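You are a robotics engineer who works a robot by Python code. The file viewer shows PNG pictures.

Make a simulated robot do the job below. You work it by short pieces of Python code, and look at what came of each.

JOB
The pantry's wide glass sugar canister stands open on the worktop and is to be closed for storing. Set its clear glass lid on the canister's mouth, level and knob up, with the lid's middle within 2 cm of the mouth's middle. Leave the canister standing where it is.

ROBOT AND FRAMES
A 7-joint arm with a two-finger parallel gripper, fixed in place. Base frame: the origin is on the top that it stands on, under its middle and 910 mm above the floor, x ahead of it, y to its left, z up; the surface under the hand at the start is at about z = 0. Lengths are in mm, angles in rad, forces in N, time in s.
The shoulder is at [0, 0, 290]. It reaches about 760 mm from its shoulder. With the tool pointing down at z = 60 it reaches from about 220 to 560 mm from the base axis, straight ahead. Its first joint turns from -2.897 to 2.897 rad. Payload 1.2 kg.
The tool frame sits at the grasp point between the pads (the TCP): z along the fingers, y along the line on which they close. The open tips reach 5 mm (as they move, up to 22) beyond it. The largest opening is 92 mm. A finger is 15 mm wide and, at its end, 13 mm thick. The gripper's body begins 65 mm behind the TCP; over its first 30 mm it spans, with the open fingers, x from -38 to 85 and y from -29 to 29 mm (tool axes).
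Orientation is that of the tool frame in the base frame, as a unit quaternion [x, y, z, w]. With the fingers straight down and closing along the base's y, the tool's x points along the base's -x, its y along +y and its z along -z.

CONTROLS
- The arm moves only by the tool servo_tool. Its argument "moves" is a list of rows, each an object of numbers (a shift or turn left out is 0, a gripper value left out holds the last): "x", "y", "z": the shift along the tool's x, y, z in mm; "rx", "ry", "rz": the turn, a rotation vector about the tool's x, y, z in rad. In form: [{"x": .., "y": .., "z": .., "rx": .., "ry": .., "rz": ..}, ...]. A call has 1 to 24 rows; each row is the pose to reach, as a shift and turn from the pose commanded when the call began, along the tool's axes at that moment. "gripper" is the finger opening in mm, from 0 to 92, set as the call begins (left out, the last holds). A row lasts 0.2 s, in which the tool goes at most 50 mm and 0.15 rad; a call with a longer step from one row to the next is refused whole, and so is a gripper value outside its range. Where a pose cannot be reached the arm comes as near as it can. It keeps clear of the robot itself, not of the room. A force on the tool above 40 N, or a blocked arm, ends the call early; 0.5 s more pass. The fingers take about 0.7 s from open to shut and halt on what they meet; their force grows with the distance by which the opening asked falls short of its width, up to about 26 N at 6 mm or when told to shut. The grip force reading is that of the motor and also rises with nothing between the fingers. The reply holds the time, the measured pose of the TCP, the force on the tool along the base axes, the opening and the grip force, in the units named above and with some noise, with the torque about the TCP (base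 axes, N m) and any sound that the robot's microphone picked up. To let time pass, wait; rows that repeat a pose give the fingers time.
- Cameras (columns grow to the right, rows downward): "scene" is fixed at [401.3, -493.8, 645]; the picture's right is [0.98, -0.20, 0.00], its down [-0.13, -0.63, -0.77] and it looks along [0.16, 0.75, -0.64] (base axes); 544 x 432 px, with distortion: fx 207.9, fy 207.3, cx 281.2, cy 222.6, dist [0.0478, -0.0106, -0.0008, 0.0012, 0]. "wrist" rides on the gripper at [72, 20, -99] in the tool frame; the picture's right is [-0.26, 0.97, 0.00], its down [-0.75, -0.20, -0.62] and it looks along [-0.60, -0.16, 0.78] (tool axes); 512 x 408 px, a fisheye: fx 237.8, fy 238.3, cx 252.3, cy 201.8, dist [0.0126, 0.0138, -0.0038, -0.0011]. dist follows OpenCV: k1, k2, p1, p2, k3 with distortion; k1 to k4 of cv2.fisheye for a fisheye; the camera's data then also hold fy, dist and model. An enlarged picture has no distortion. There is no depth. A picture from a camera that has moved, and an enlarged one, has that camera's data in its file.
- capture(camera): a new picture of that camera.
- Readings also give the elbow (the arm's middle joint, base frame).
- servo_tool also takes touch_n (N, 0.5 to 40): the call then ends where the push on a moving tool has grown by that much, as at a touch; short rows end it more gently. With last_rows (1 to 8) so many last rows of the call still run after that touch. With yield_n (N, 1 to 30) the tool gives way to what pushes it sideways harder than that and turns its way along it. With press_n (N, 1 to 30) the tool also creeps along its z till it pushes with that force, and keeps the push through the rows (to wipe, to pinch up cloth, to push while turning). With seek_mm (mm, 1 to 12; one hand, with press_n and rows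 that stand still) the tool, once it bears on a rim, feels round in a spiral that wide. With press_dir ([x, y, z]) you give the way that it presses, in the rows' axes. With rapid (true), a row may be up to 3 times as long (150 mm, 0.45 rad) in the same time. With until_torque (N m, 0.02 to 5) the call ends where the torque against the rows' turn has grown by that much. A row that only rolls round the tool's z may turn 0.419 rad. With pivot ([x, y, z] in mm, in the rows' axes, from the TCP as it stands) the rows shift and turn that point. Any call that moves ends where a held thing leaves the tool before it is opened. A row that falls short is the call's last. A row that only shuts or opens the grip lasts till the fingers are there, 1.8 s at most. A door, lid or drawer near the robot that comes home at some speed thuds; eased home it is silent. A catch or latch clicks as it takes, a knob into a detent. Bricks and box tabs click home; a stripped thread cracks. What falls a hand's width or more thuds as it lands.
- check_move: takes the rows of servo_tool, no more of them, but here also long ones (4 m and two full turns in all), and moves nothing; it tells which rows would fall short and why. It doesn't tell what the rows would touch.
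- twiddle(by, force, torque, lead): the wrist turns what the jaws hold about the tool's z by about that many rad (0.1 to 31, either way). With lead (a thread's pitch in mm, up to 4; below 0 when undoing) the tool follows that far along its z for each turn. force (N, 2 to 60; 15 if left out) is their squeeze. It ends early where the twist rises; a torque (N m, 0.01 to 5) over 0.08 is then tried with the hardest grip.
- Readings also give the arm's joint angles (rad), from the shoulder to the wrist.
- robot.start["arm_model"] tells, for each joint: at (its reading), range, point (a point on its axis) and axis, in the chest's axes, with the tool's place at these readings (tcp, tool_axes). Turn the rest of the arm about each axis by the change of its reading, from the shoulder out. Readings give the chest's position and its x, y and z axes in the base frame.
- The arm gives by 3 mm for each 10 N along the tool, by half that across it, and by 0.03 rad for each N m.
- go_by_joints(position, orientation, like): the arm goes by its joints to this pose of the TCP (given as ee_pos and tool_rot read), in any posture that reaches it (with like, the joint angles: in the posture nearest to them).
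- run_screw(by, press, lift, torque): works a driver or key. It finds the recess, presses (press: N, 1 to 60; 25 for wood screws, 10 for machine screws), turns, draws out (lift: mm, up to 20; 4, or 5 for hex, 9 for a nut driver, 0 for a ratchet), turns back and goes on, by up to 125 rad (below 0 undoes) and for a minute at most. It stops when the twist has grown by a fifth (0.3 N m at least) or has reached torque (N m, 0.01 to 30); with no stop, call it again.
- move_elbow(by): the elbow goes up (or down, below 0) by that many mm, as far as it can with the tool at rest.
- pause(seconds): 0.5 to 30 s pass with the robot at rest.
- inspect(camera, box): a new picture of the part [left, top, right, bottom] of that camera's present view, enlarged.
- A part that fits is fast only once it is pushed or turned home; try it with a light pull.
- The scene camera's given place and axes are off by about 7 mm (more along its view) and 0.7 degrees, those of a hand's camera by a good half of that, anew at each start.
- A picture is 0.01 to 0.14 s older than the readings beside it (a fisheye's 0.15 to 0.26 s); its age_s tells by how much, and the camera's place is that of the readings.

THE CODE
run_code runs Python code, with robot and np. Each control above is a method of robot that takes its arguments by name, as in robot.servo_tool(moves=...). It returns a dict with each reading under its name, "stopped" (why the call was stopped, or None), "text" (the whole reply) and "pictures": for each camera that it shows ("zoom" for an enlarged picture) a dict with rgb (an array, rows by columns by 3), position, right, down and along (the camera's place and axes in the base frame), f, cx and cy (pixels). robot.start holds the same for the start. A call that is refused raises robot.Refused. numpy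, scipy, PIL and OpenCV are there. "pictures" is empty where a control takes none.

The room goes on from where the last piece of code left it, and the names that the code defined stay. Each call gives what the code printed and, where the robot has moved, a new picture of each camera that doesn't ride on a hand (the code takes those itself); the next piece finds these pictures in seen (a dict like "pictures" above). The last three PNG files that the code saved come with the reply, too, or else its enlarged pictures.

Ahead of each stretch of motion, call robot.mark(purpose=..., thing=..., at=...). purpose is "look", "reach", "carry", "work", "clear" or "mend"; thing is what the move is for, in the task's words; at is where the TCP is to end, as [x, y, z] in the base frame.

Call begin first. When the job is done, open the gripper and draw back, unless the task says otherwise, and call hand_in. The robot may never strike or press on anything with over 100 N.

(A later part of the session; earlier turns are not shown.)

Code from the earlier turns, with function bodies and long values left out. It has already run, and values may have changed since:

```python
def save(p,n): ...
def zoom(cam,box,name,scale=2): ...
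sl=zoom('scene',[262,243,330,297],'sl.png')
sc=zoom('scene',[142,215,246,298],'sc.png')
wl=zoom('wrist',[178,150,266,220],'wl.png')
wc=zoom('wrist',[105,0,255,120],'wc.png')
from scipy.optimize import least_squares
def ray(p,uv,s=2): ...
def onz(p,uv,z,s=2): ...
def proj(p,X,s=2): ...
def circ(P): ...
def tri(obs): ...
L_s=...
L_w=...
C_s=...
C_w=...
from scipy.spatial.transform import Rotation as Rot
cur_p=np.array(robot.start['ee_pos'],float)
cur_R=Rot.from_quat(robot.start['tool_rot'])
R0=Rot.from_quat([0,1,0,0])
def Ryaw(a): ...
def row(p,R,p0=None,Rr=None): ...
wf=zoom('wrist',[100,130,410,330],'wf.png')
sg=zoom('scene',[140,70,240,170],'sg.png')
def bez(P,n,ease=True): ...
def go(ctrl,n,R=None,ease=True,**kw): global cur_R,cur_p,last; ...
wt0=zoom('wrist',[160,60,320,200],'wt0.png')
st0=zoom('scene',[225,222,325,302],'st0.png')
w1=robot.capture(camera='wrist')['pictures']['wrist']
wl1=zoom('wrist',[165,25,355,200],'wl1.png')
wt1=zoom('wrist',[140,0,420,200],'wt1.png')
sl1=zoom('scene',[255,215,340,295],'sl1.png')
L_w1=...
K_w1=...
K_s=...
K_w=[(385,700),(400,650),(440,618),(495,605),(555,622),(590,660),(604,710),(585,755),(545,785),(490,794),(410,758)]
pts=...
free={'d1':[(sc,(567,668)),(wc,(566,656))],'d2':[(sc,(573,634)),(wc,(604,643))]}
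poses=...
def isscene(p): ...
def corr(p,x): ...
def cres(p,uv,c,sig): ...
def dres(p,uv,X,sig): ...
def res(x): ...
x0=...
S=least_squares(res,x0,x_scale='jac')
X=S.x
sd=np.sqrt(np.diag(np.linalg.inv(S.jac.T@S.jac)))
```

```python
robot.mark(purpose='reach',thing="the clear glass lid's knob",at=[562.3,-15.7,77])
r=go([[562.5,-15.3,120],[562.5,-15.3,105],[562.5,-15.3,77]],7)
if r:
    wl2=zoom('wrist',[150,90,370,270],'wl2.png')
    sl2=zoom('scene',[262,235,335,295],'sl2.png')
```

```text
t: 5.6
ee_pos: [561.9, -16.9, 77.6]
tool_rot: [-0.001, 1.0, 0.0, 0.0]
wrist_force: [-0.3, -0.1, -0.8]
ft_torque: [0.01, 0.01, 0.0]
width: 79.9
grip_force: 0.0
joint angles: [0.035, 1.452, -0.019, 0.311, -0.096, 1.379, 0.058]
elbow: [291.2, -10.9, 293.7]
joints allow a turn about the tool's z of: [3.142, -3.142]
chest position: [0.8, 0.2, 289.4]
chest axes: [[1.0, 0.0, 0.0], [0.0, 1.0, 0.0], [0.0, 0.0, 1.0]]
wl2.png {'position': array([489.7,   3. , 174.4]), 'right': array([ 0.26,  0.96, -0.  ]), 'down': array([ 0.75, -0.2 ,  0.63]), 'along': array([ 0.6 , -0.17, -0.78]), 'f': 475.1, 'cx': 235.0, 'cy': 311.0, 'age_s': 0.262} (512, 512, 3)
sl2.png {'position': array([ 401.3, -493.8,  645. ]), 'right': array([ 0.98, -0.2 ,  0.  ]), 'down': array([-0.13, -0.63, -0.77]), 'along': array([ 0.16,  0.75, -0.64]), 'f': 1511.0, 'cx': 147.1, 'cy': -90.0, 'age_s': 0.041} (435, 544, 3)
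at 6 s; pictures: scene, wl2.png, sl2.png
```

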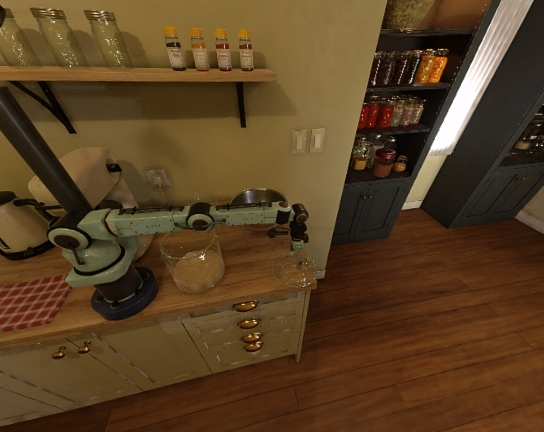

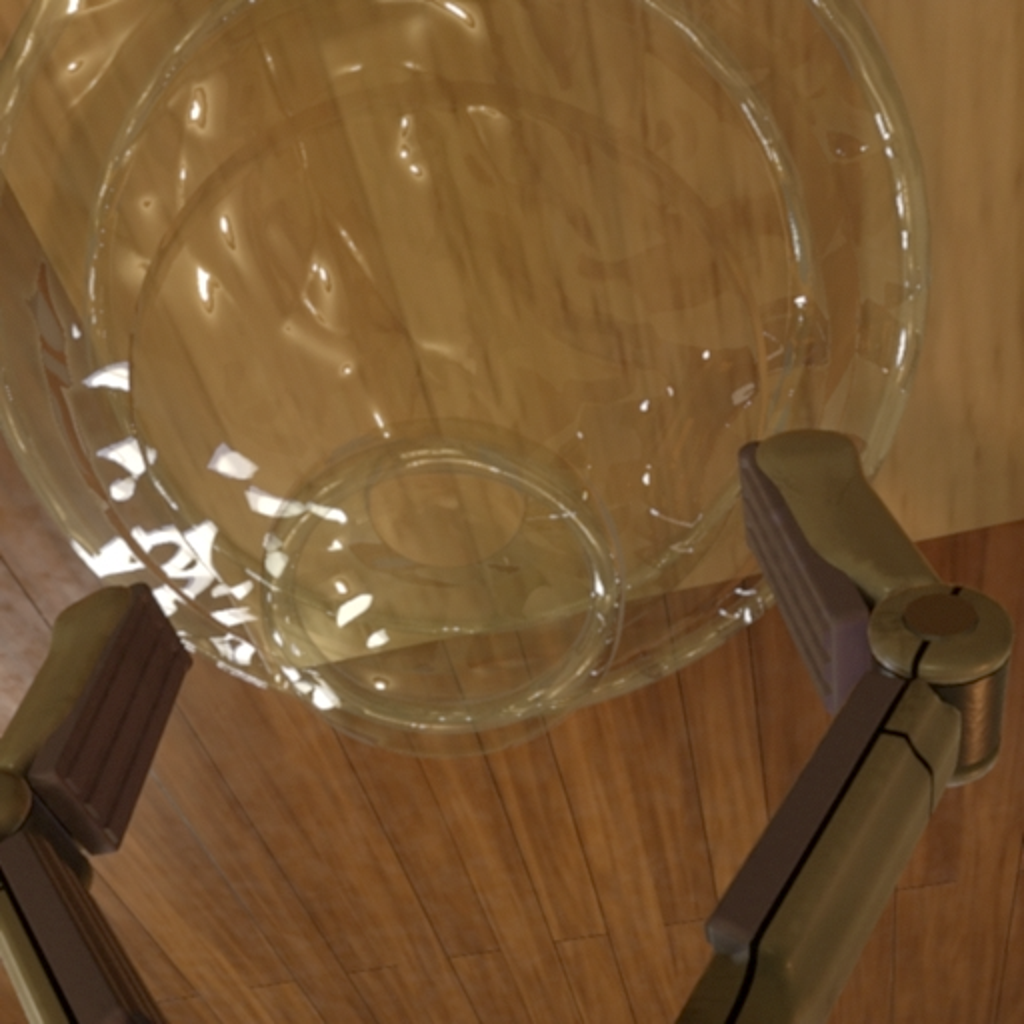

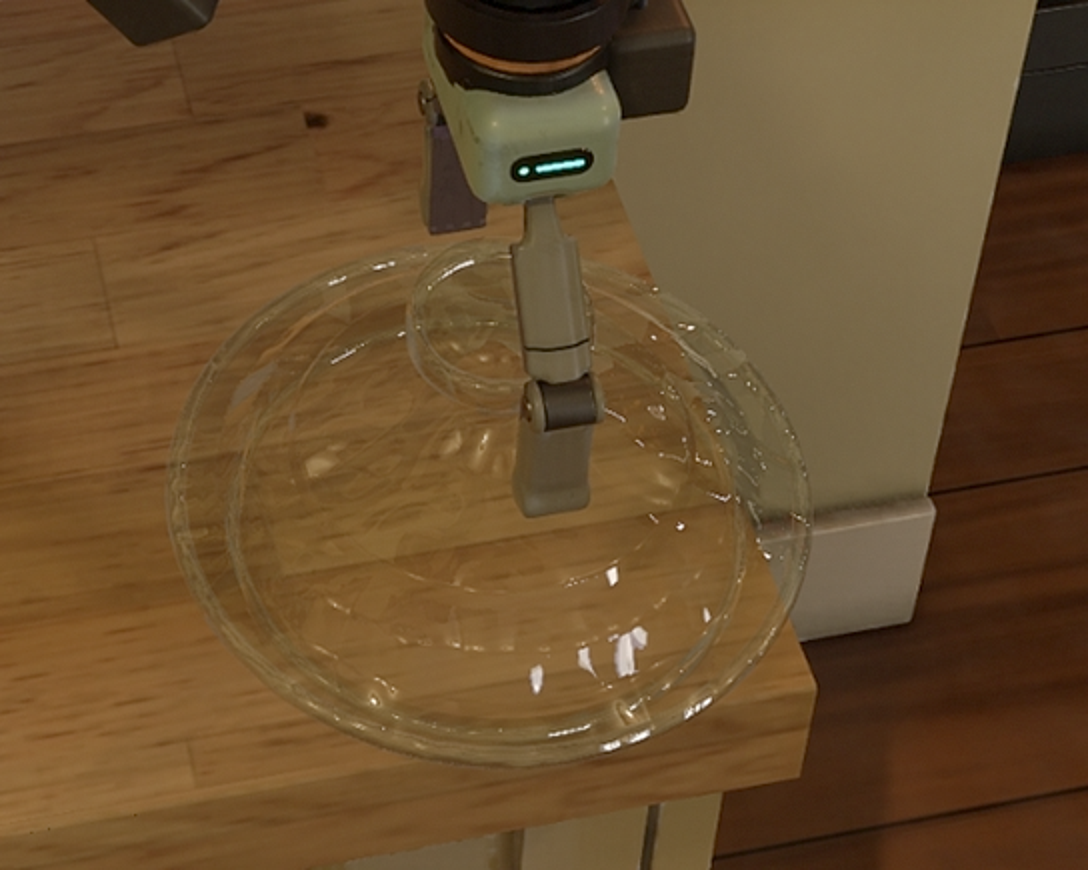

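```python
K_w2=[(260,585),(280,510),(335,450),(440,417),(530,438),(595,495),(626,590),(605,675),(545,730),(440,759),(350,738),(285,675)]
for z in (73,75,77,79): print(z,np.array(circ(onz(corr(wl2,X),K_w2,z))),np.array(circ(onz(corr(wl1,X),K_w1,z))),np.array(circ(onz(corr(sl,X),K_s,z))))
print(onz(corr(wl2,X),[(145,583),(192,660),(740,447),(745,538)],69))
c=robot.capture(camera='wrist'); print(c['text'], c['pictures']['wrist']['position'])
```

```text
73 [565.89 -17.26  26.35   1.46] [564.7  -16.23  24.81   0.67] [563.29 -11.68  26.02   1.83]
75 [564.39 -16.79  25.82   1.43] [563.7  -16.06  24.51   0.66] [562.74 -13.34  25.93   1.82]
77 [562.89 -16.32  25.29   1.41] [562.7  -15.9   24.21   0.65] [562.19 -15.    25.84   1.82]
79 [561.4  -15.86  24.76   1.38] [561.7  -15.73  23.9    0.64] [561.64 -16.66  25.75   1.81]
[[553.72 -55.77  69.  ]
 [568.01 -55.61  69.  ]
 [553.67  23.66  69.  ]
 [567.25  23.16  69.  ]]
taken [489.7   3.  174.4]
at 6 s; pictures: none, as the robot has not moved
```

```python
robot.mark(purpose='reach',thing="the clear glass lid's knob",at=[562.3,-15.7,77])
last=robot.servo_tool(moves=[{'x':0}],gripper=0); print(last['text'])
wl3=zoom('wrist',[150,90,370,270],'wl3.png')
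sl3=zoom('scene',[262,235,335,295],'sl3.png')
```

```text
t: 6.8
ee_pos: [562.0, -16.3, 77.4]
tool_rot: [-0.001, 1.0, -0.001, 0.0]
wrist_force: [-1.6, 0.2, 4.1]
mean force: [-0.56, 0.18, 1.77]
ft_torque: [0.57, 0.04, 0.01]
width: 46.4
grip_force: 26.1
joint angles: [0.035, 1.449, -0.019, 0.312, -0.098, 1.379, 0.058]
elbow: [291.2, -10.9, 293.7]
joints allow a turn about the tool's z of: [3.142, -3.142]
chest position: [0.8, 0.2, 289.4]
chest axes: [[1.0, 0.0, 0.0001], [0.0, 1.0, 0.0], [-0.0001, 0.0, 1.0]]
wl3.png {'position': array([489.8,   2.7, 175.5]), 'right': array([ 0.26,  0.96, -0.  ]), 'down': array([ 0.75, -0.2 ,  0.62]), 'along': array([ 0.6 , -0.16, -0.78]), 'f': 475.1, 'cx': 235.0, 'cy': 311.0, 'age_s': 0.247} (512, 512, 3)
sl3.png {'position': array([ 401.3, -493.8,  645. ]), 'right': array([ 0.98, -0.2 ,  0.  ]), 'down': array([-0.13, -0.63, -0.77]), 'along': array([ 0.16,  0.75, -0.64]), 'f': 1511.0, 'cx': 147.1, 'cy': -90.0, 'age_s': 0.026} (435, 544, 3)
at 7 s; pictures: scene, wl3.png, sl3.png
```

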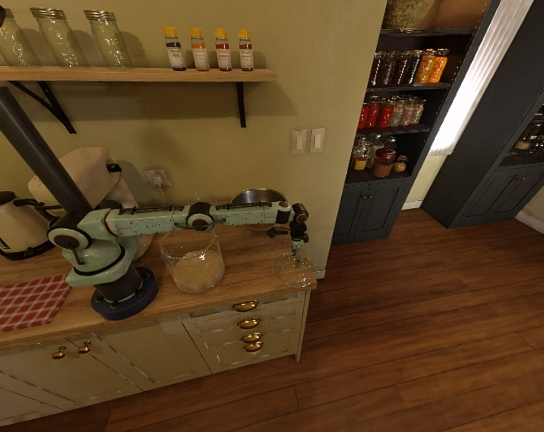

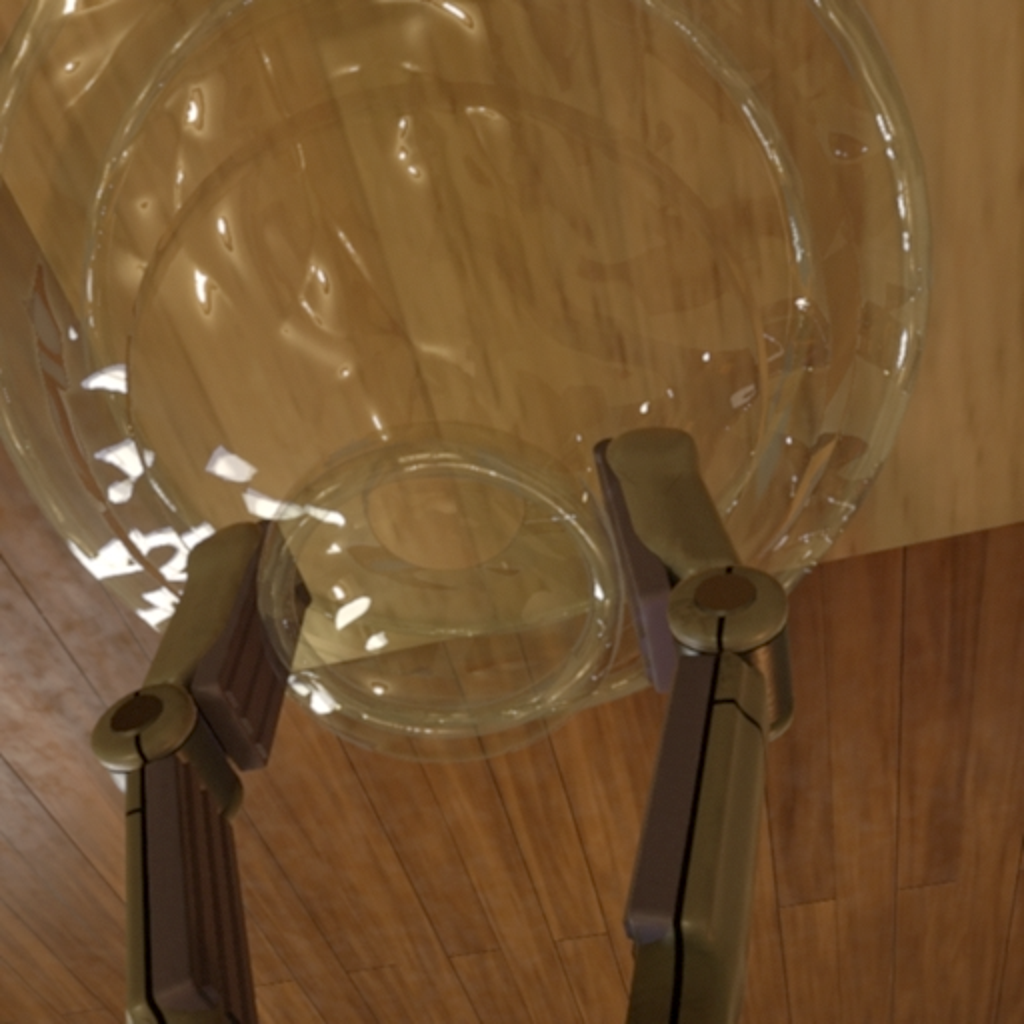

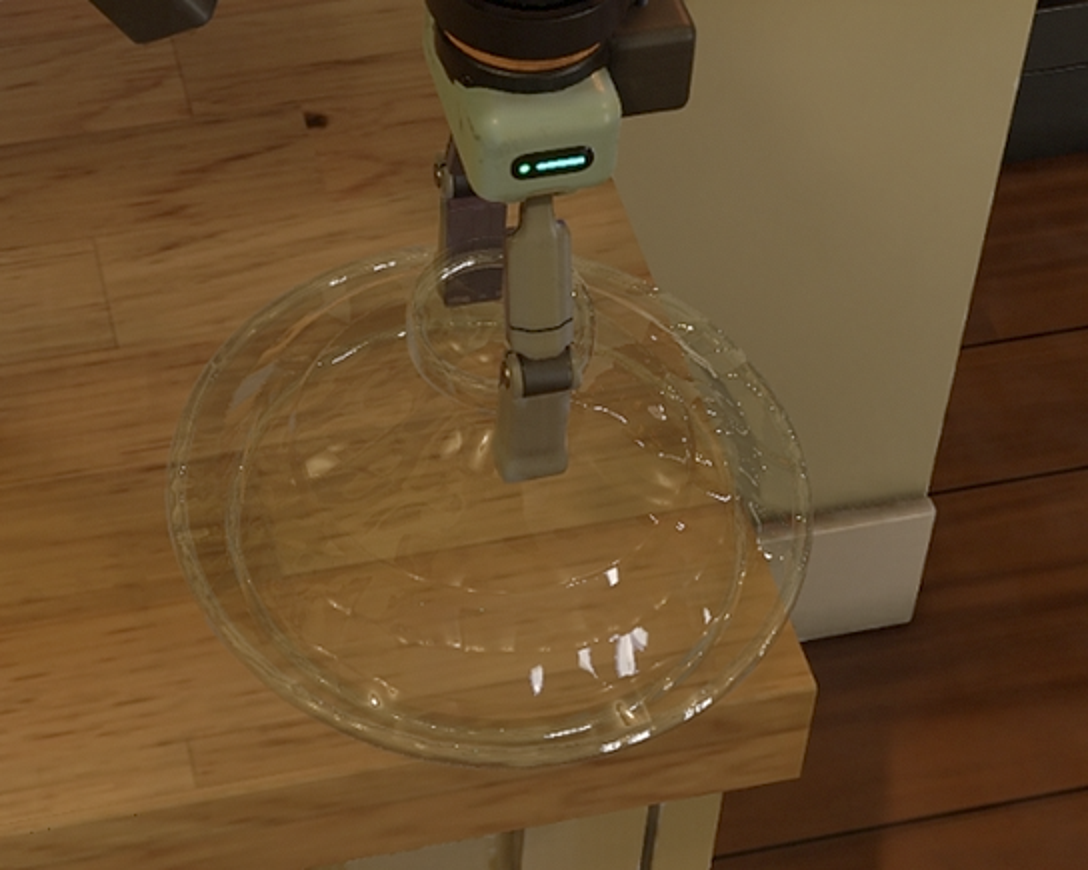

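```python
wa3=zoom('wrist',[120,0,390,250],'wa3.png')
robot.mark(purpose='carry',thing="the clear glass lid",at=[556,-14,120])
r=go([[562.5,-15.3,100],[556,-14,120]],5)
wa4=zoom('wrist',[120,0,390,250],'wa4.png')
sl4=zoom('scene',[258,225,338,290],'sl4.png')
```

```text
wa3.png {'position': array([489.8,   2.7, 175.5]), 'right': array([ 0.26,  0.96, -0.  ]), 'down': array([ 0.75, -0.2 ,  0.62]), 'along': array([ 0.6 , -0.16, -0.78]), 'f': 296.4, 'cx': 249.0, 'cy': 414.0, 'age_s': 0.247} (512, 512, 3)
t: 8.8
ee_pos: [554.9, -15.3, 120.1]
tool_rot: [-0.002, 1.0, 0.0, 0.001]
wrist_force: [0.2, -0.5, 0.1]
ft_torque: [-0.01, 0.0, 0.01]
width: 0.1
grip_force: 19.4
joint angles: [0.03, 1.264, -0.033, 0.541, -0.133, 1.332, 0.089]
elbow: [286.3, -4.5, 346.8]
joints allow a turn about the tool's z of: [3.491, -3.491]
chest position: [0.8, 0.2, 289.4]
chest axes: [[1.0, 0.0, 0.0], [0.0, 1.0, 0.0], [0.0, 0.0, 1.0]]
stopped in row 5: the held thing left the tool; the commanded pose is now the measured one
wa4.png {'position': array([483.3,   4.5, 217.8]), 'right': array([0.26, 0.97, 0.  ]), 'down': array([ 0.75, -0.2 ,  0.63]), 'along': array([ 0.61, -0.16, -0.78]), 'f': 296.4, 'cx': 249.0, 'cy': 414.0, 'age_s': 0.249} (512, 512, 3)
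sl4.png {'position': array([ 401.3, -493.8,  645. ]), 'right': array([ 0.98, -0.2 ,  0.  ]), 'down': array([-0.13, -0.63, -0.77]), 'along': array([ 0.16,  0.75, -0.64]), 'f': 1394.6, 'cx': 159.9, 'cy': -16.1, 'age_s': 0.029} (435, 544, 3)
at 9 s; pictures: scene, wa3.png, wa4.png, sl4.png
```

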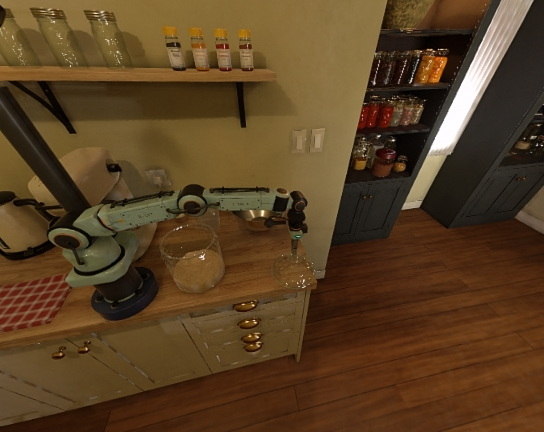

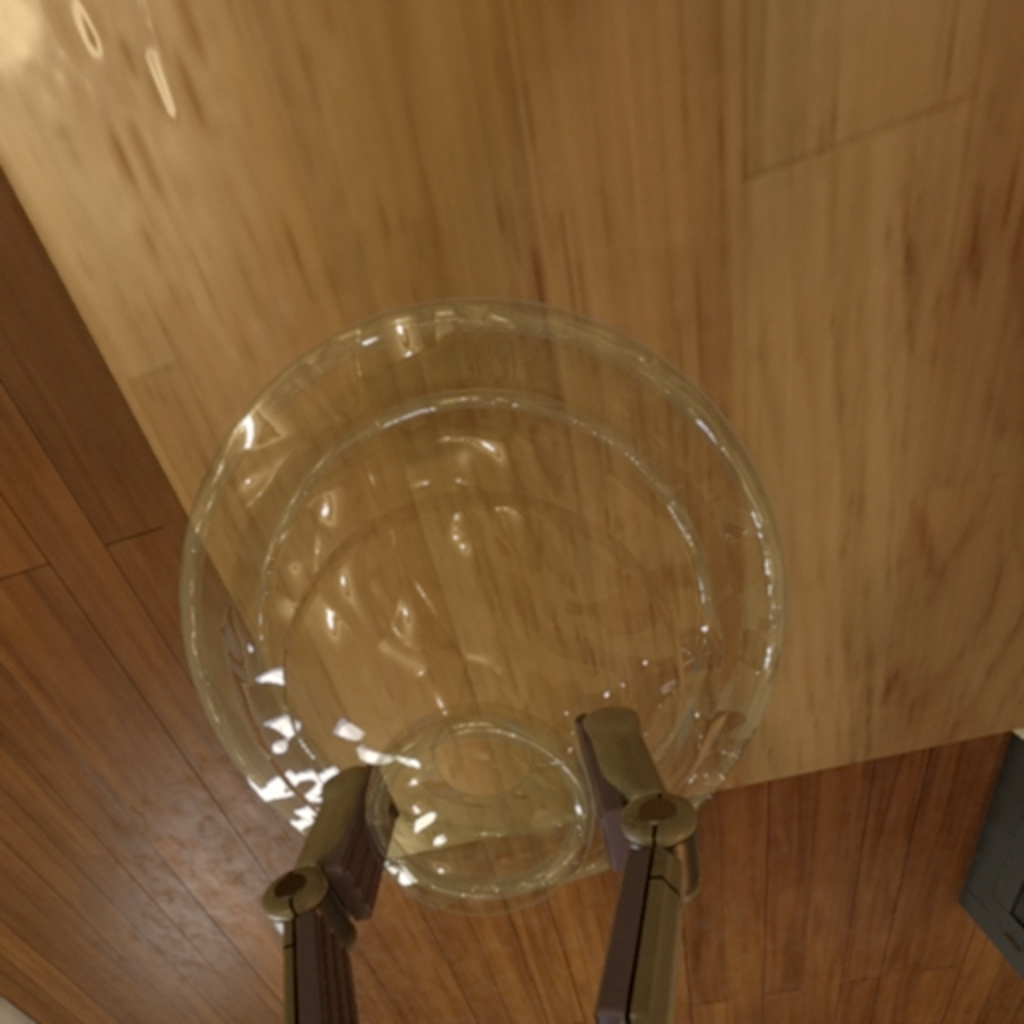

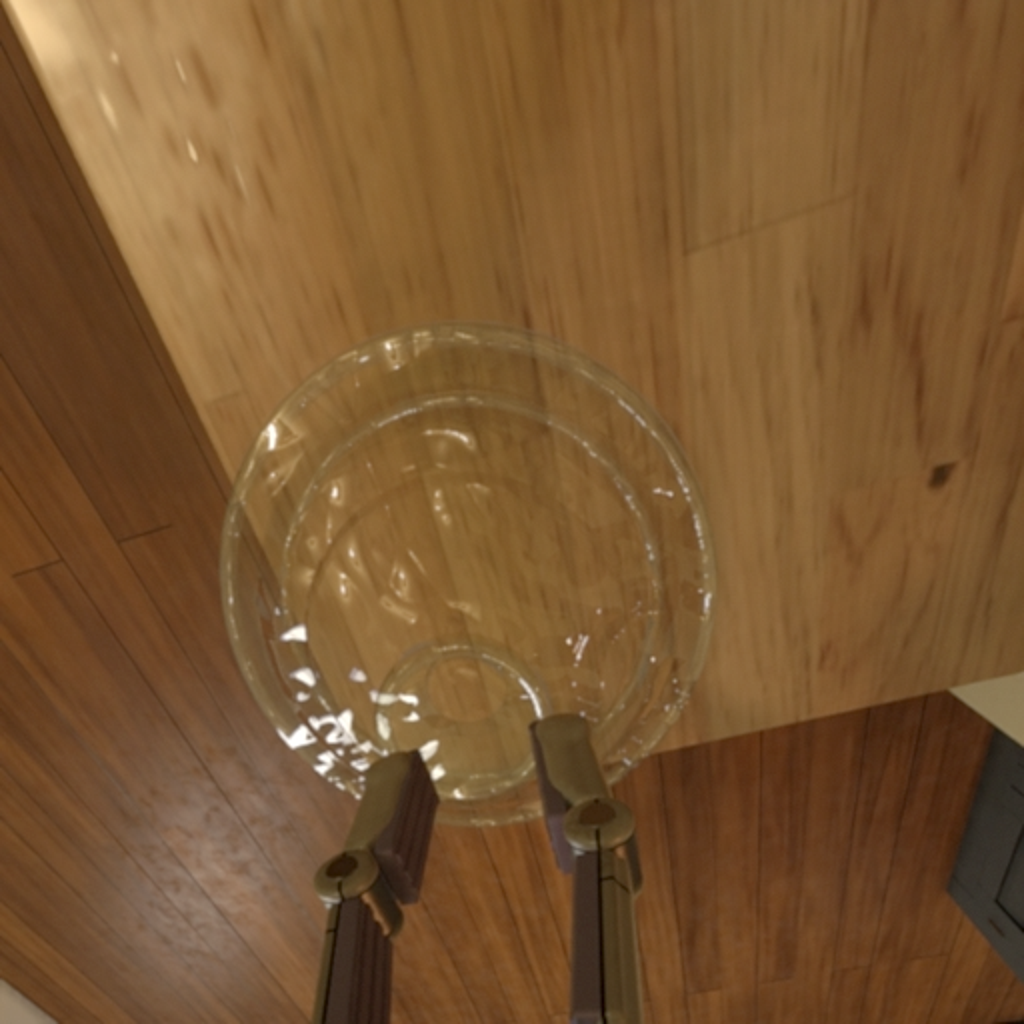

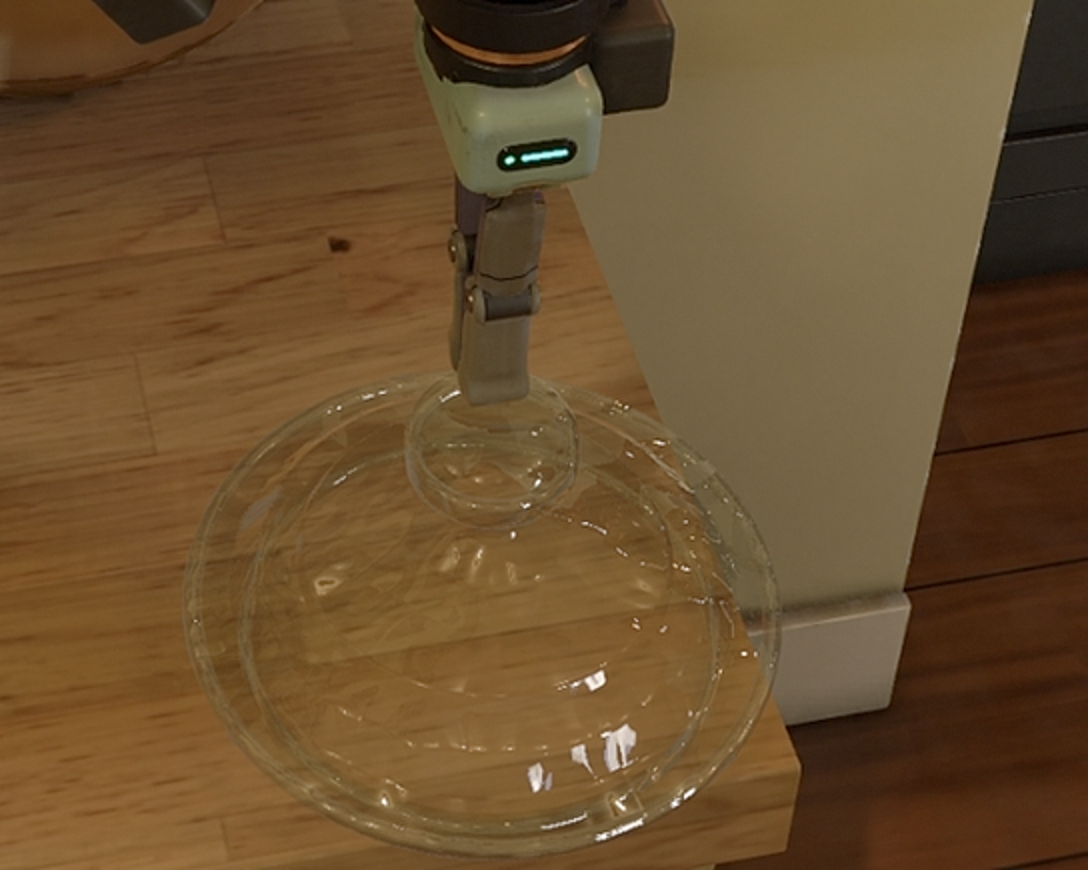

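```python
q=corr(wa4,X)
print(onz(q,[(941,475),(686,254),(858,195),(244,390)],X[12]), X[27:35])
L_w4=[(219,580),(232,490),(275,415),(350,350),(460,321),(560,342),(640,397),(700,480),(718,580),(705,670),(660,750),(480,827),(360,802),(280,742),(235,660)]
for z in (10,16,22,30): print(z,np.array(circ(onz(q,L_w4,z))))
wa5=zoom('wrist',[120,0,390,250],'wa5.png')
wk5=zoom('wrist',[195,100,315,215],'wk5.png')
sk5=zoom('scene',[282,245,312,275],'sk5.png')
```

```text
[[550.95 136.63  -0.57]
 [478.71  61.42  -0.57]
 [478.88 104.14  -0.57]
 [474.84 -65.95  -0.57]] [549.76 137.17 477.33  62.23 477.79 103.02 474.35 -65.55]
10 [560.64 -21.39  86.22   0.69]
16 [558.44 -20.55  83.71   0.67]
22 [556.24 -19.71  81.2    0.65]
30 [553.3  -18.58  77.85   0.63]
wa5.png {'position': array([483.3,   4.5, 217.8]), 'right': array([0.26, 0.97, 0.  ]), 'down': array([ 0.75, -0.2 ,  0.63]), 'along': array([ 0.61, -0.16, -0.78]), 'f': 296.4, 'cx': 249.0, 'cy': 414.0, 'age_s': 0.249} (512, 512, 3)
wk5.png {'position': array([483.3,   4.5, 217.8]), 'right': array([0.26, 0.97, 0.  ]), 'down': array([ 0.75, -0.2 ,  0.63]), 'along': array([ 0.61, -0.16, -0.78]), 'f': 934.5, 'cx': 243.8, 'cy': 446.4, 'age_s': 0.249} (512, 512, 3)
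sk5.png {'position': array([ 401.3, -493.8,  645. ]), 'right': array([ 0.98, -0.2 ,  0.  ]), 'down': array([-0.13, -0.63, -0.77]), 'along': array([ 0.16,  0.75, -0.64]), 'f': 3018.0, 'cx': 42.8, 'cy': -325.9, 'age_s': 0.029} (435, 544, 3)
at 9 s; pictures: wa5.png, wk5.png, sk5.png
```

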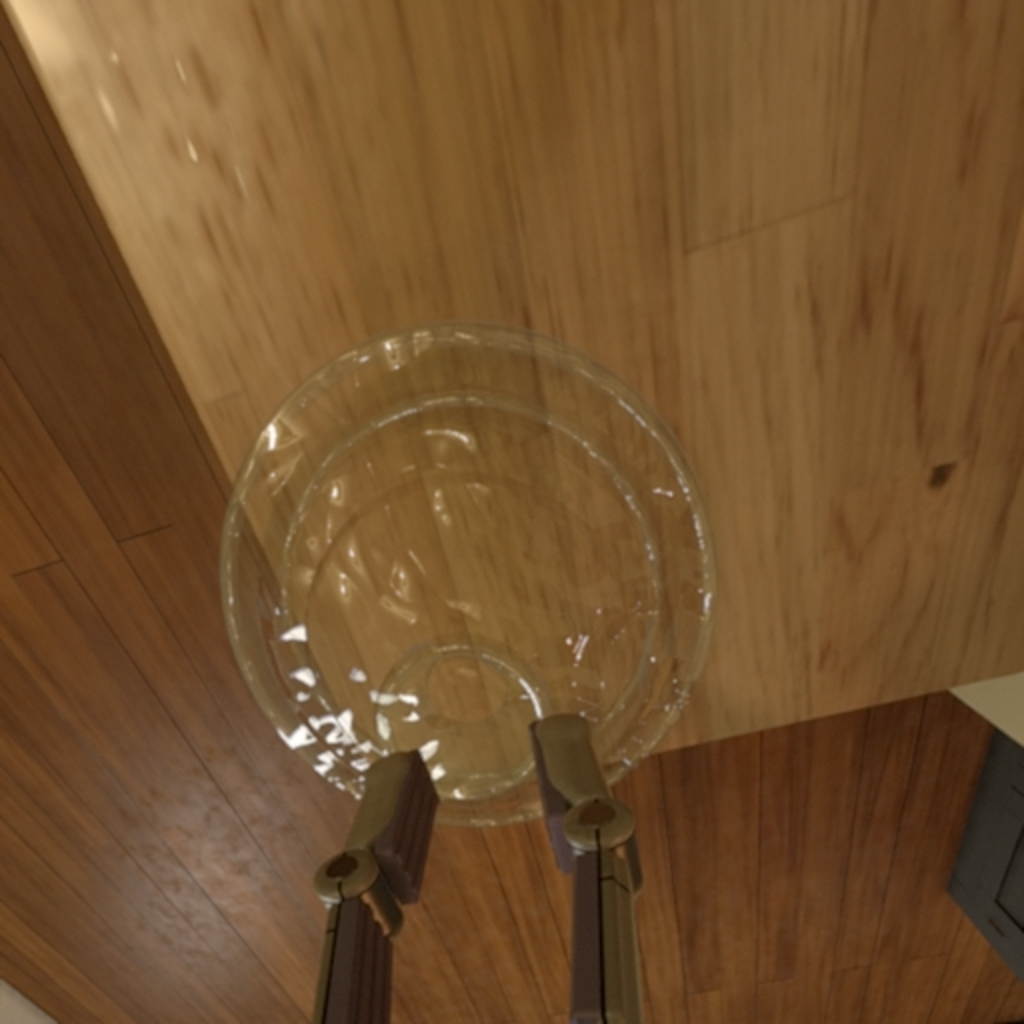

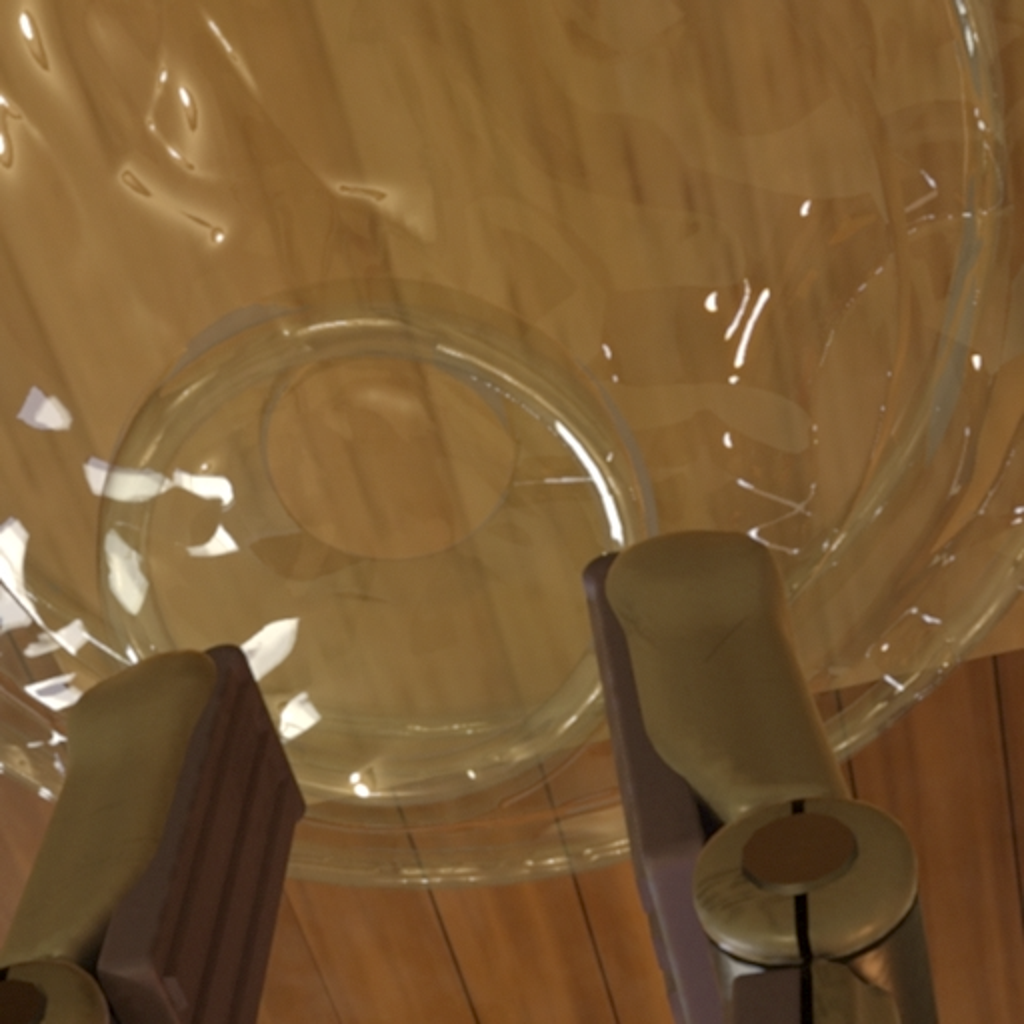

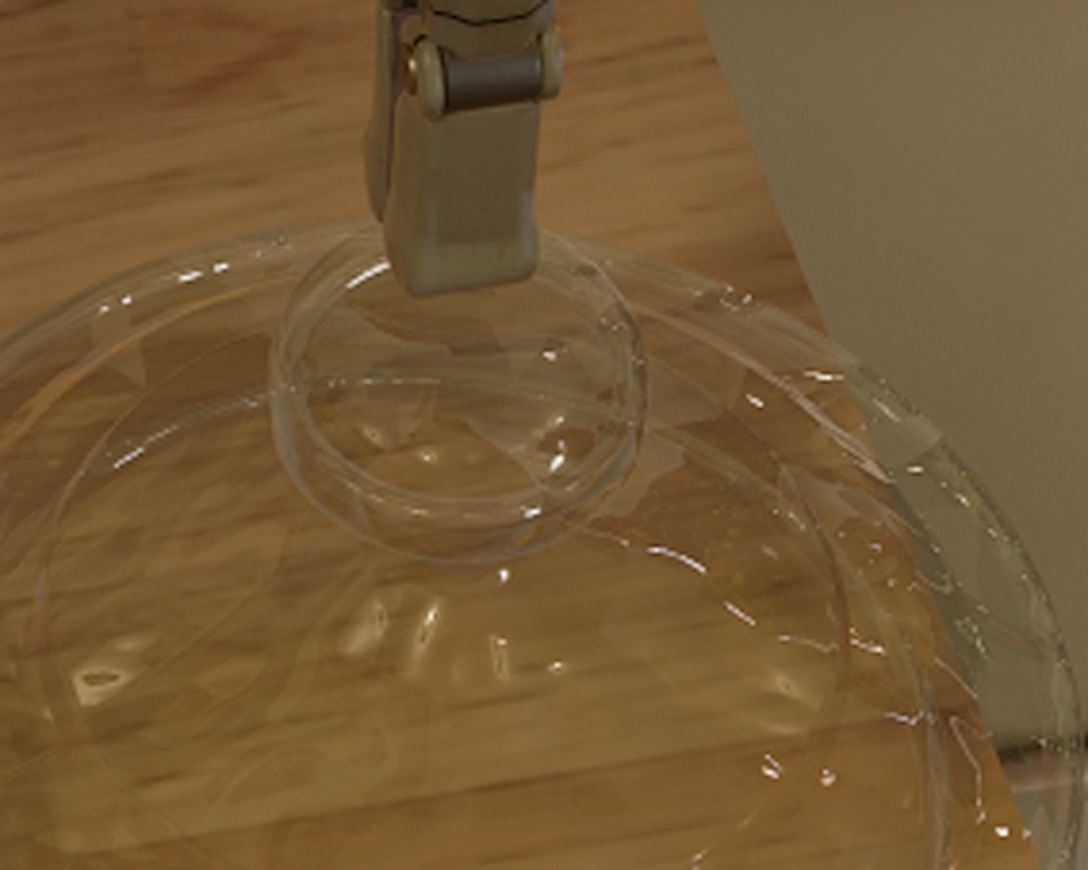

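```python
def ony(p,uv,y):
    d=ray(p,uv); t=(y-p['position'][1])/d[:,1]; return p['position']+d*t[:,None]
print('left pad',ony(corr(wl3,X),[(268,521),(311,597),(212,692),(266,765)],-16.3-23.2))
def axisfit(p,uv,c):
    best=min(((np.hypot(*(np.array(circ(onz(p,uv,z))[:2])-c)),z) for z in np.arange(-5,100,0.5)))
    return best,np.array(circ(onz(p,uv,best[1])))
c=np.array([562.3,-15.9]); q=corr(wl3,X)
print('neck',axisfit(q,[(365,510),(385,548),(445,570),(505,550),(525,510),(510,478),(378,478)],c))
print('knob top ring',axisfit(q,[(445,462),(540,490),(598,585),(575,675),(460,722),(370,708),(285,610),(320,510)],c))
print('shoulder',axisfit(q,[(128,370),(160,235),(250,135),(420,85),(560,105),(690,200),(755,330)],c))
print('foot',axisfit(corr(wa3,X),[(260,640),(275,530),(350,445),(480,398),(600,435),(680,520),(705,625),(680,730)],c))
print('rim',axisfit(corr(wa3,X),[(180,600),(205,480),(280,375),(380,315),(480,298),(600,323),(710,400),(775,510),(788,600),(760,725),(215,735)],c))
L_s4=[(184,610),(200,535),(250,458),(330,397),(420,373),(620,402),(700,455),(760,535),(782,625),(762,712),(700,790),(620,836),(510,856),(400,840),(290,785),(215,705)]
print('lid now',np.array(circ(onz(corr(sl4,X),L_s4,15.7))),'before',np.array(circ(onz(corr(sl,X),L_s,15.7))))
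```

```text
left pad [[553.37 -39.5   61.6 ]
 [569.12 -39.5   58.98]
 [552.66 -39.5   97.23]
 [567.01 -39.5   95.13]]
neck ((np.float64(0.683739268017505), np.float64(55.0)), array([561.97, -16.5 ,  11.2 ,   0.38]))
knob top ring ((np.float64(0.39034987615910394), np.float64(78.0)), array([562.17, -16.27,  20.47,   0.38]))
shoulder ((np.float64(1.3938625331151997), np.float64(31.0)), array([561.76, -17.19,  51.24,   0.26]))
foot ((np.float64(1.2874532007617694), np.float64(5.0)), array([561.97, -17.14,  65.59,   0.43]))
rim ((np.float64(0.4957539521872648), np.float64(17.0)), array([562.08, -16.34,  82.42,   0.23]))
lid now [556.82 -19.03  82.66   0.51] before [562.22 -15.79  83.43   0.46]
at 9 s; pictures: none, as the robot has not moved
```

```python
robot.mark(purpose='mend',thing="the clear glass lid's knob",at=[557,-19.4,69])
last=robot.servo_tool(moves=[{'x':0}],gripper=72); print(last['width'],last['ee_pos'])
if last['width']>65:
    r=go([[557,-19.4,105],[557,-19.4,95],[557,-19.4,69]],6,R=R0)
    wl6=zoom('wrist',[150,90,370,290],'wl6.png')
    wa6=zoom('wrist',[120,0,390,250],'wa6.png')
    sl6=zoom('scene',[262,235,335,295],'sl6.png')
```

```text
71.6 [554.9, -15.3, 120.1]
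t: 11.4
ee_pos: [556.1, -18.9, 68.9]
tool_rot: [-0.002, 1.0, 0.0, 0.001]
wrist_force: [-0.4, 0.2, -0.7]
ft_torque: [0.01, -0.01, -0.01]
width: 71.6
grip_force: 0.2
joint angles: [0.037, 1.372, -0.04, 0.506, -0.127, 1.257, 0.075]
elbow: [291.9, -11.2, 320.9]
joints allow a turn about the tool's z of: [3.491, -3.316]
chest position: [0.8, 0.2, 289.4]
chest axes: [[1.0, 0.0, 0.0], [0.0, 1.0, 0.0], [0.0, 0.0, 1.0]]
wl6.png {'position': array([484.5,  -0.6, 167.2]), 'right': array([ 0.26,  0.97, -0.  ]), 'down': array([ 0.75, -0.2 ,  0.63]), 'along': array([ 0.61, -0.16, -0.78]), 'f': 475.1, 'cx': 235.0, 'cy': 286.8, 'age_s': 0.246} (512, 512, 3)
wa6.png {'position': array([484.5,  -0.6, 167.2]), 'right': array([ 0.26,  0.97, -0.  ]), 'down': array([ 0.75, -0.2 ,  0.63]), 'along': array([ 0.61, -0.16, -0.78]), 'f': 296.4, 'cx': 249.0, 'cy': 414.0, 'age_s': 0.246} (512, 512, 3)
sl6.png {'position': array([ 401.3, -493.8,  645. ]), 'right': array([ 0.98, -0.2 ,  0.  ]), 'down': array([-0.13, -0.63, -0.77]), 'along': array([ 0.16,  0.75, -0.64]), 'f': 1511.0, 'cx': 147.1, 'cy': -90.0, 'age_s': 0.026} (435, 544, 3)
at 11 s; pictures: scene, wl6.png, wa6.png, sl6.png
```

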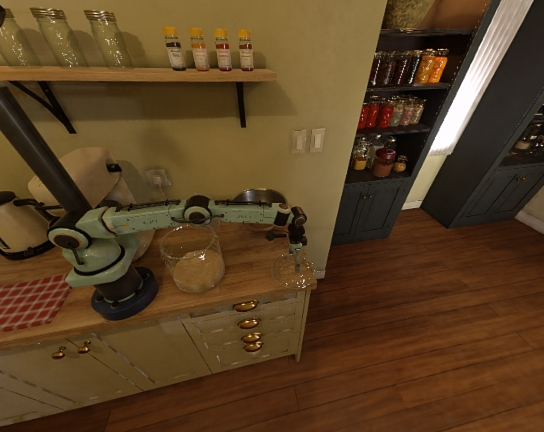

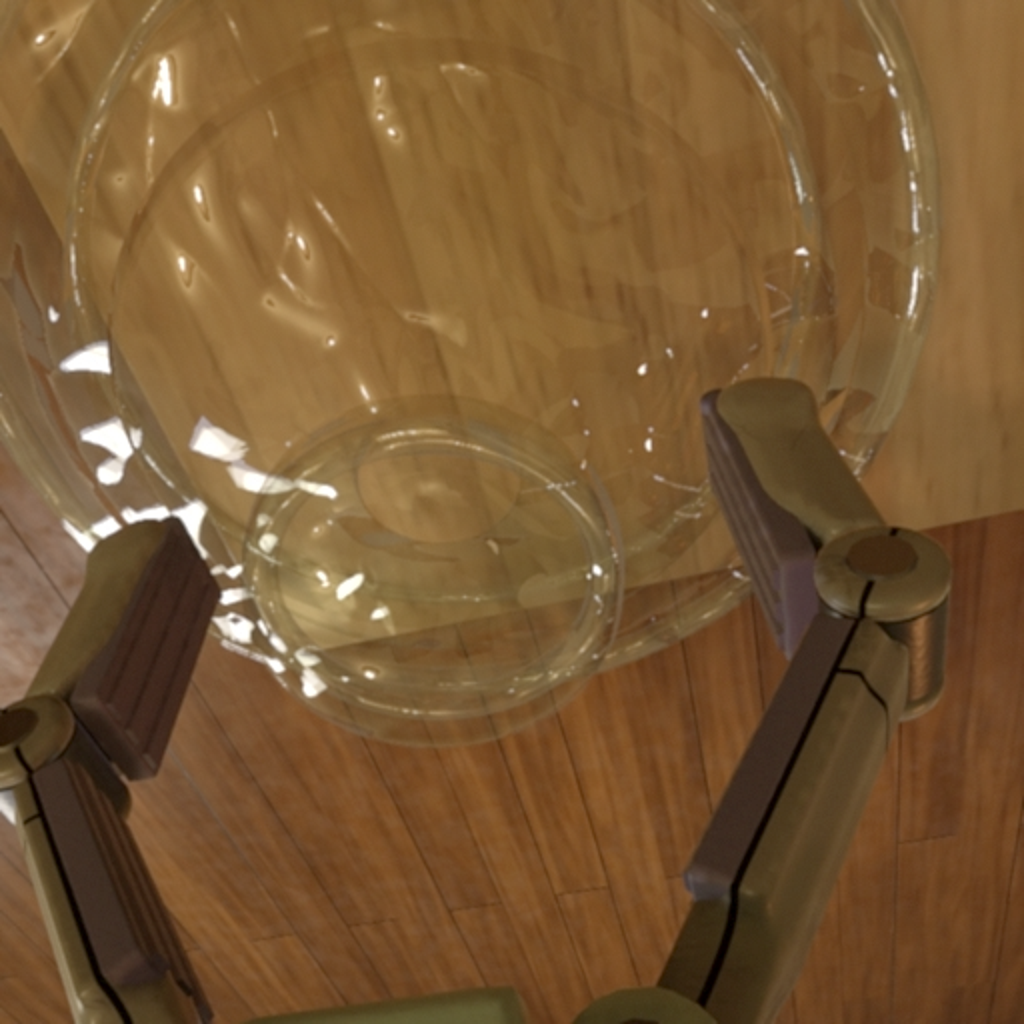

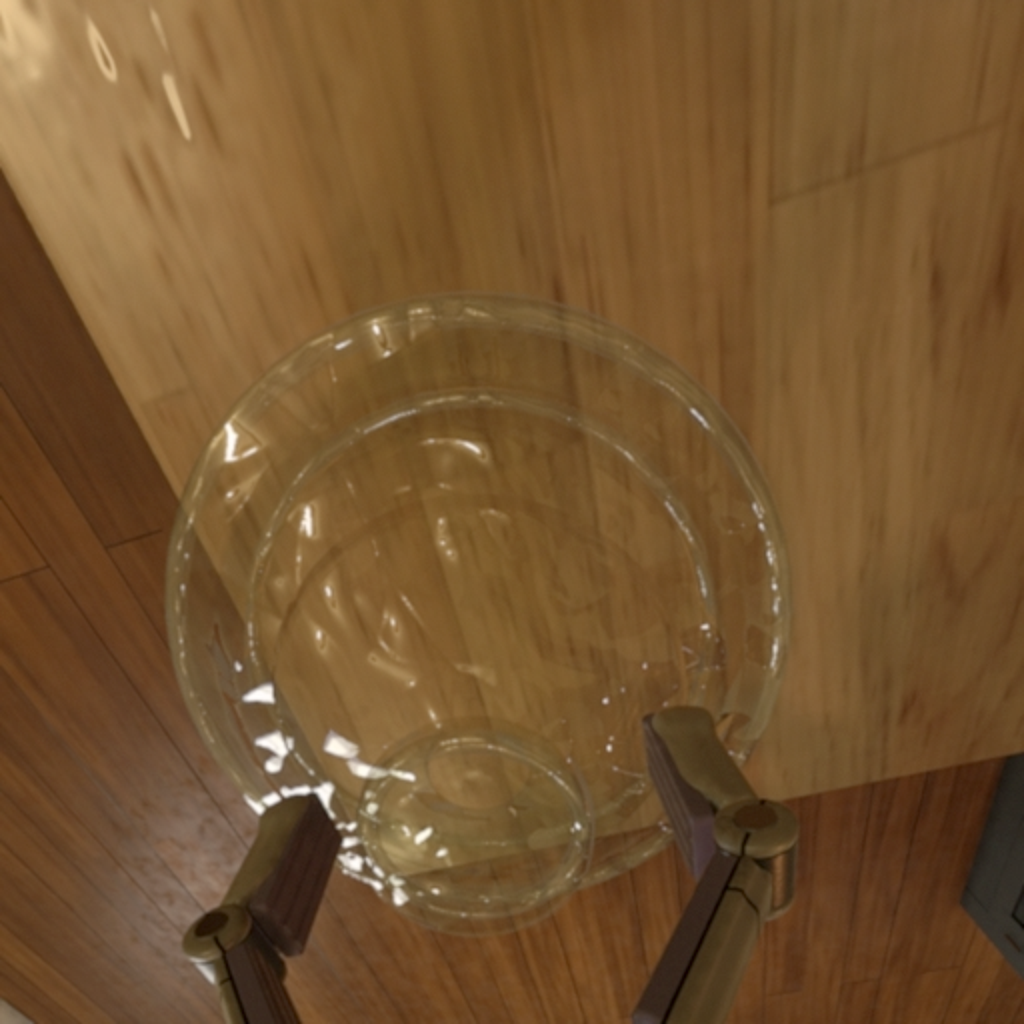

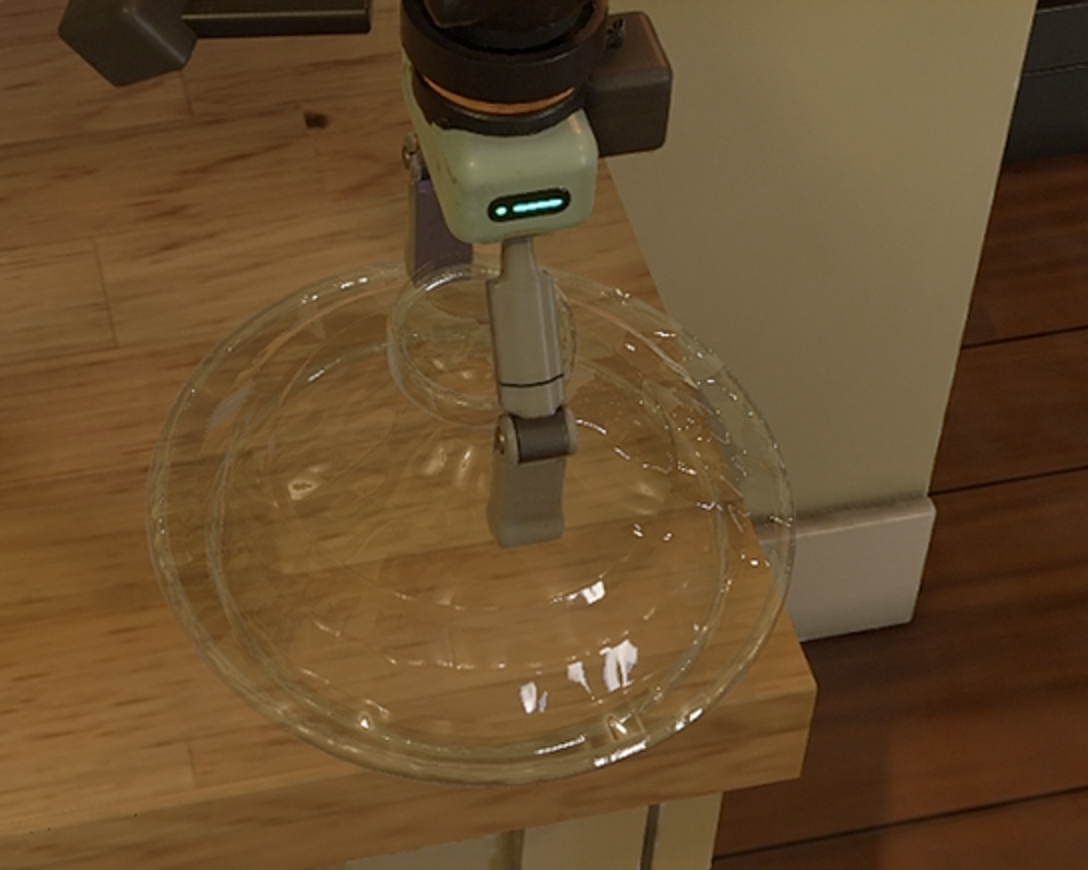

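```python
L_w6=[(165,600),(185,490),(245,390),(340,322),(470,291),(590,313),(700,382),(770,485),(791,600),(770,715),(195,735)]
print('lid',np.array(circ(onz(corr(wa6,X),L_w6,17))))
robot.mark(purpose='mend',thing="the clear glass lid's knob",at=[557,-19.4,69])
last=robot.servo_tool(moves=[{'x':0}],gripper=0); print(last['text'])
if 42<last['width']<50:
    robot.mark(purpose='carry',thing="the clear glass lid",at=[556,-18.5,81])
    r=go([[557,-19.4,75],[556,-18.5,81]],4)
    wa7=zoom('wrist',[120,0,390,250],'wa7.png')
    if not r['stopped']:
        print(robot.pause(seconds=1.0)['text'])
    wa8=zoom('wrist',[120,0,390,250],'wa8.png')
    sl8=zoom('scene',[262,235,335,295],'sl8.png')
```

```text
lid [555.9  -20.76  81.39   0.5 ]
t: 12.6
ee_pos: [557.4, -19.8, 69.2]
tool_rot: [-0.001, 1.0, 0.0, 0.002]
wrist_force: [-0.3, -1.8, 2.2]
mean force: [-0.38, -0.21, 1.38]
ft_torque: [0.37, 0.05, 0.04]
width: 45.5
grip_force: 25.7
joint angles: [0.035, 1.37, -0.042, 0.506, -0.126, 1.257, 0.075]
elbow: [291.5, -14.1, 319.6]
joints allow a turn about the tool's z of: [3.491, -3.316]
chest position: [0.8, 0.2, 289.4]
chest axes: [[1.0, 0.0, 0.0001], [0.0, 1.0, 0.0], [-0.0001, 0.0, 1.0]]
t: 13.9
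ee_pos: [555.0, -17.7, 80.6]
tool_rot: [0.0, 1.0, 0.0, 0.001]
wrist_force: [0.1, -0.8, -4.7]
ft_torque: [-0.01, 0.0, 0.01]
width: 45.5
grip_force: 25.9
joint angles: [0.033, 1.326, -0.044, 0.555, -0.129, 1.255, 0.08]
elbow: [288.7, -13.1, 333.3]
joints allow a turn about the tool's z of: [3.491, -3.491]
chest position: [0.8, 0.2, 289.4]
chest axes: [[1.0, 0.0, -0.0001], [0.0, 1.0, 0.0], [0.0001, 0.0, 1.0]]
wa7.png {'position': array([483.2,   0.9, 178.9]), 'right': array([0.26, 0.96, 0.  ]), 'down': array([ 0.75, -0.2 ,  0.63]), 'along': array([ 0.61, -0.16, -0.78]), 'f': 296.4, 'cx': 249.0, 'cy': 414.0, 'age_s': 0.233} (512, 512, 3)
t: 14.9
ee_pos: [555.0, -17.7, 80.9]
tool_rot: [0.0, 1.0, 0.0, 0.002]
wrist_force: [0.2, 0.2, -5.7]
mean force: [-0.16, 0.13, -5.06]
ft_torque: [-0.01, 0.0, 0.0]
width: 45.5
grip_force: 25.8
joint angles: [0.033, 1.325, -0.044, 0.557, -0.131, 1.253, 0.08]
elbow: [287.9, -11.3, 334.2]
chest position: [0.8, 0.2, 289.4]
chest axes: [[1.0, 0.0, -0.0001], [0.0, 1.0, 0.0], [0.0001, 0.0, 1.0]]
wa8.png {'position': array([483.1,   0.9, 179.3]), 'right': array([0.26, 0.96, 0.  ]), 'down': array([ 0.75, -0.2 ,  0.63]), 'along': array([ 0.61, -0.16, -0.78]), 'f': 296.4, 'cx': 249.0, 'cy': 414.0, 'age_s': 0.234} (512, 512, 3)
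sl8.png {'position': array([ 401.3, -493.8,  645. ]), 'right': array([ 0.98, -0.2 ,  0.  ]), 'down': array([-0.13, -0.63, -0.77]), 'along': array([ 0.16,  0.75, -0.64]), 'f': 1511.0, 'cx': 147.1, 'cy': -90.0, 'age_s': 0.047} (435, 544, 3)
at 15 s; pictures: scene, wa7.png, wa8.png, sl8.png
```

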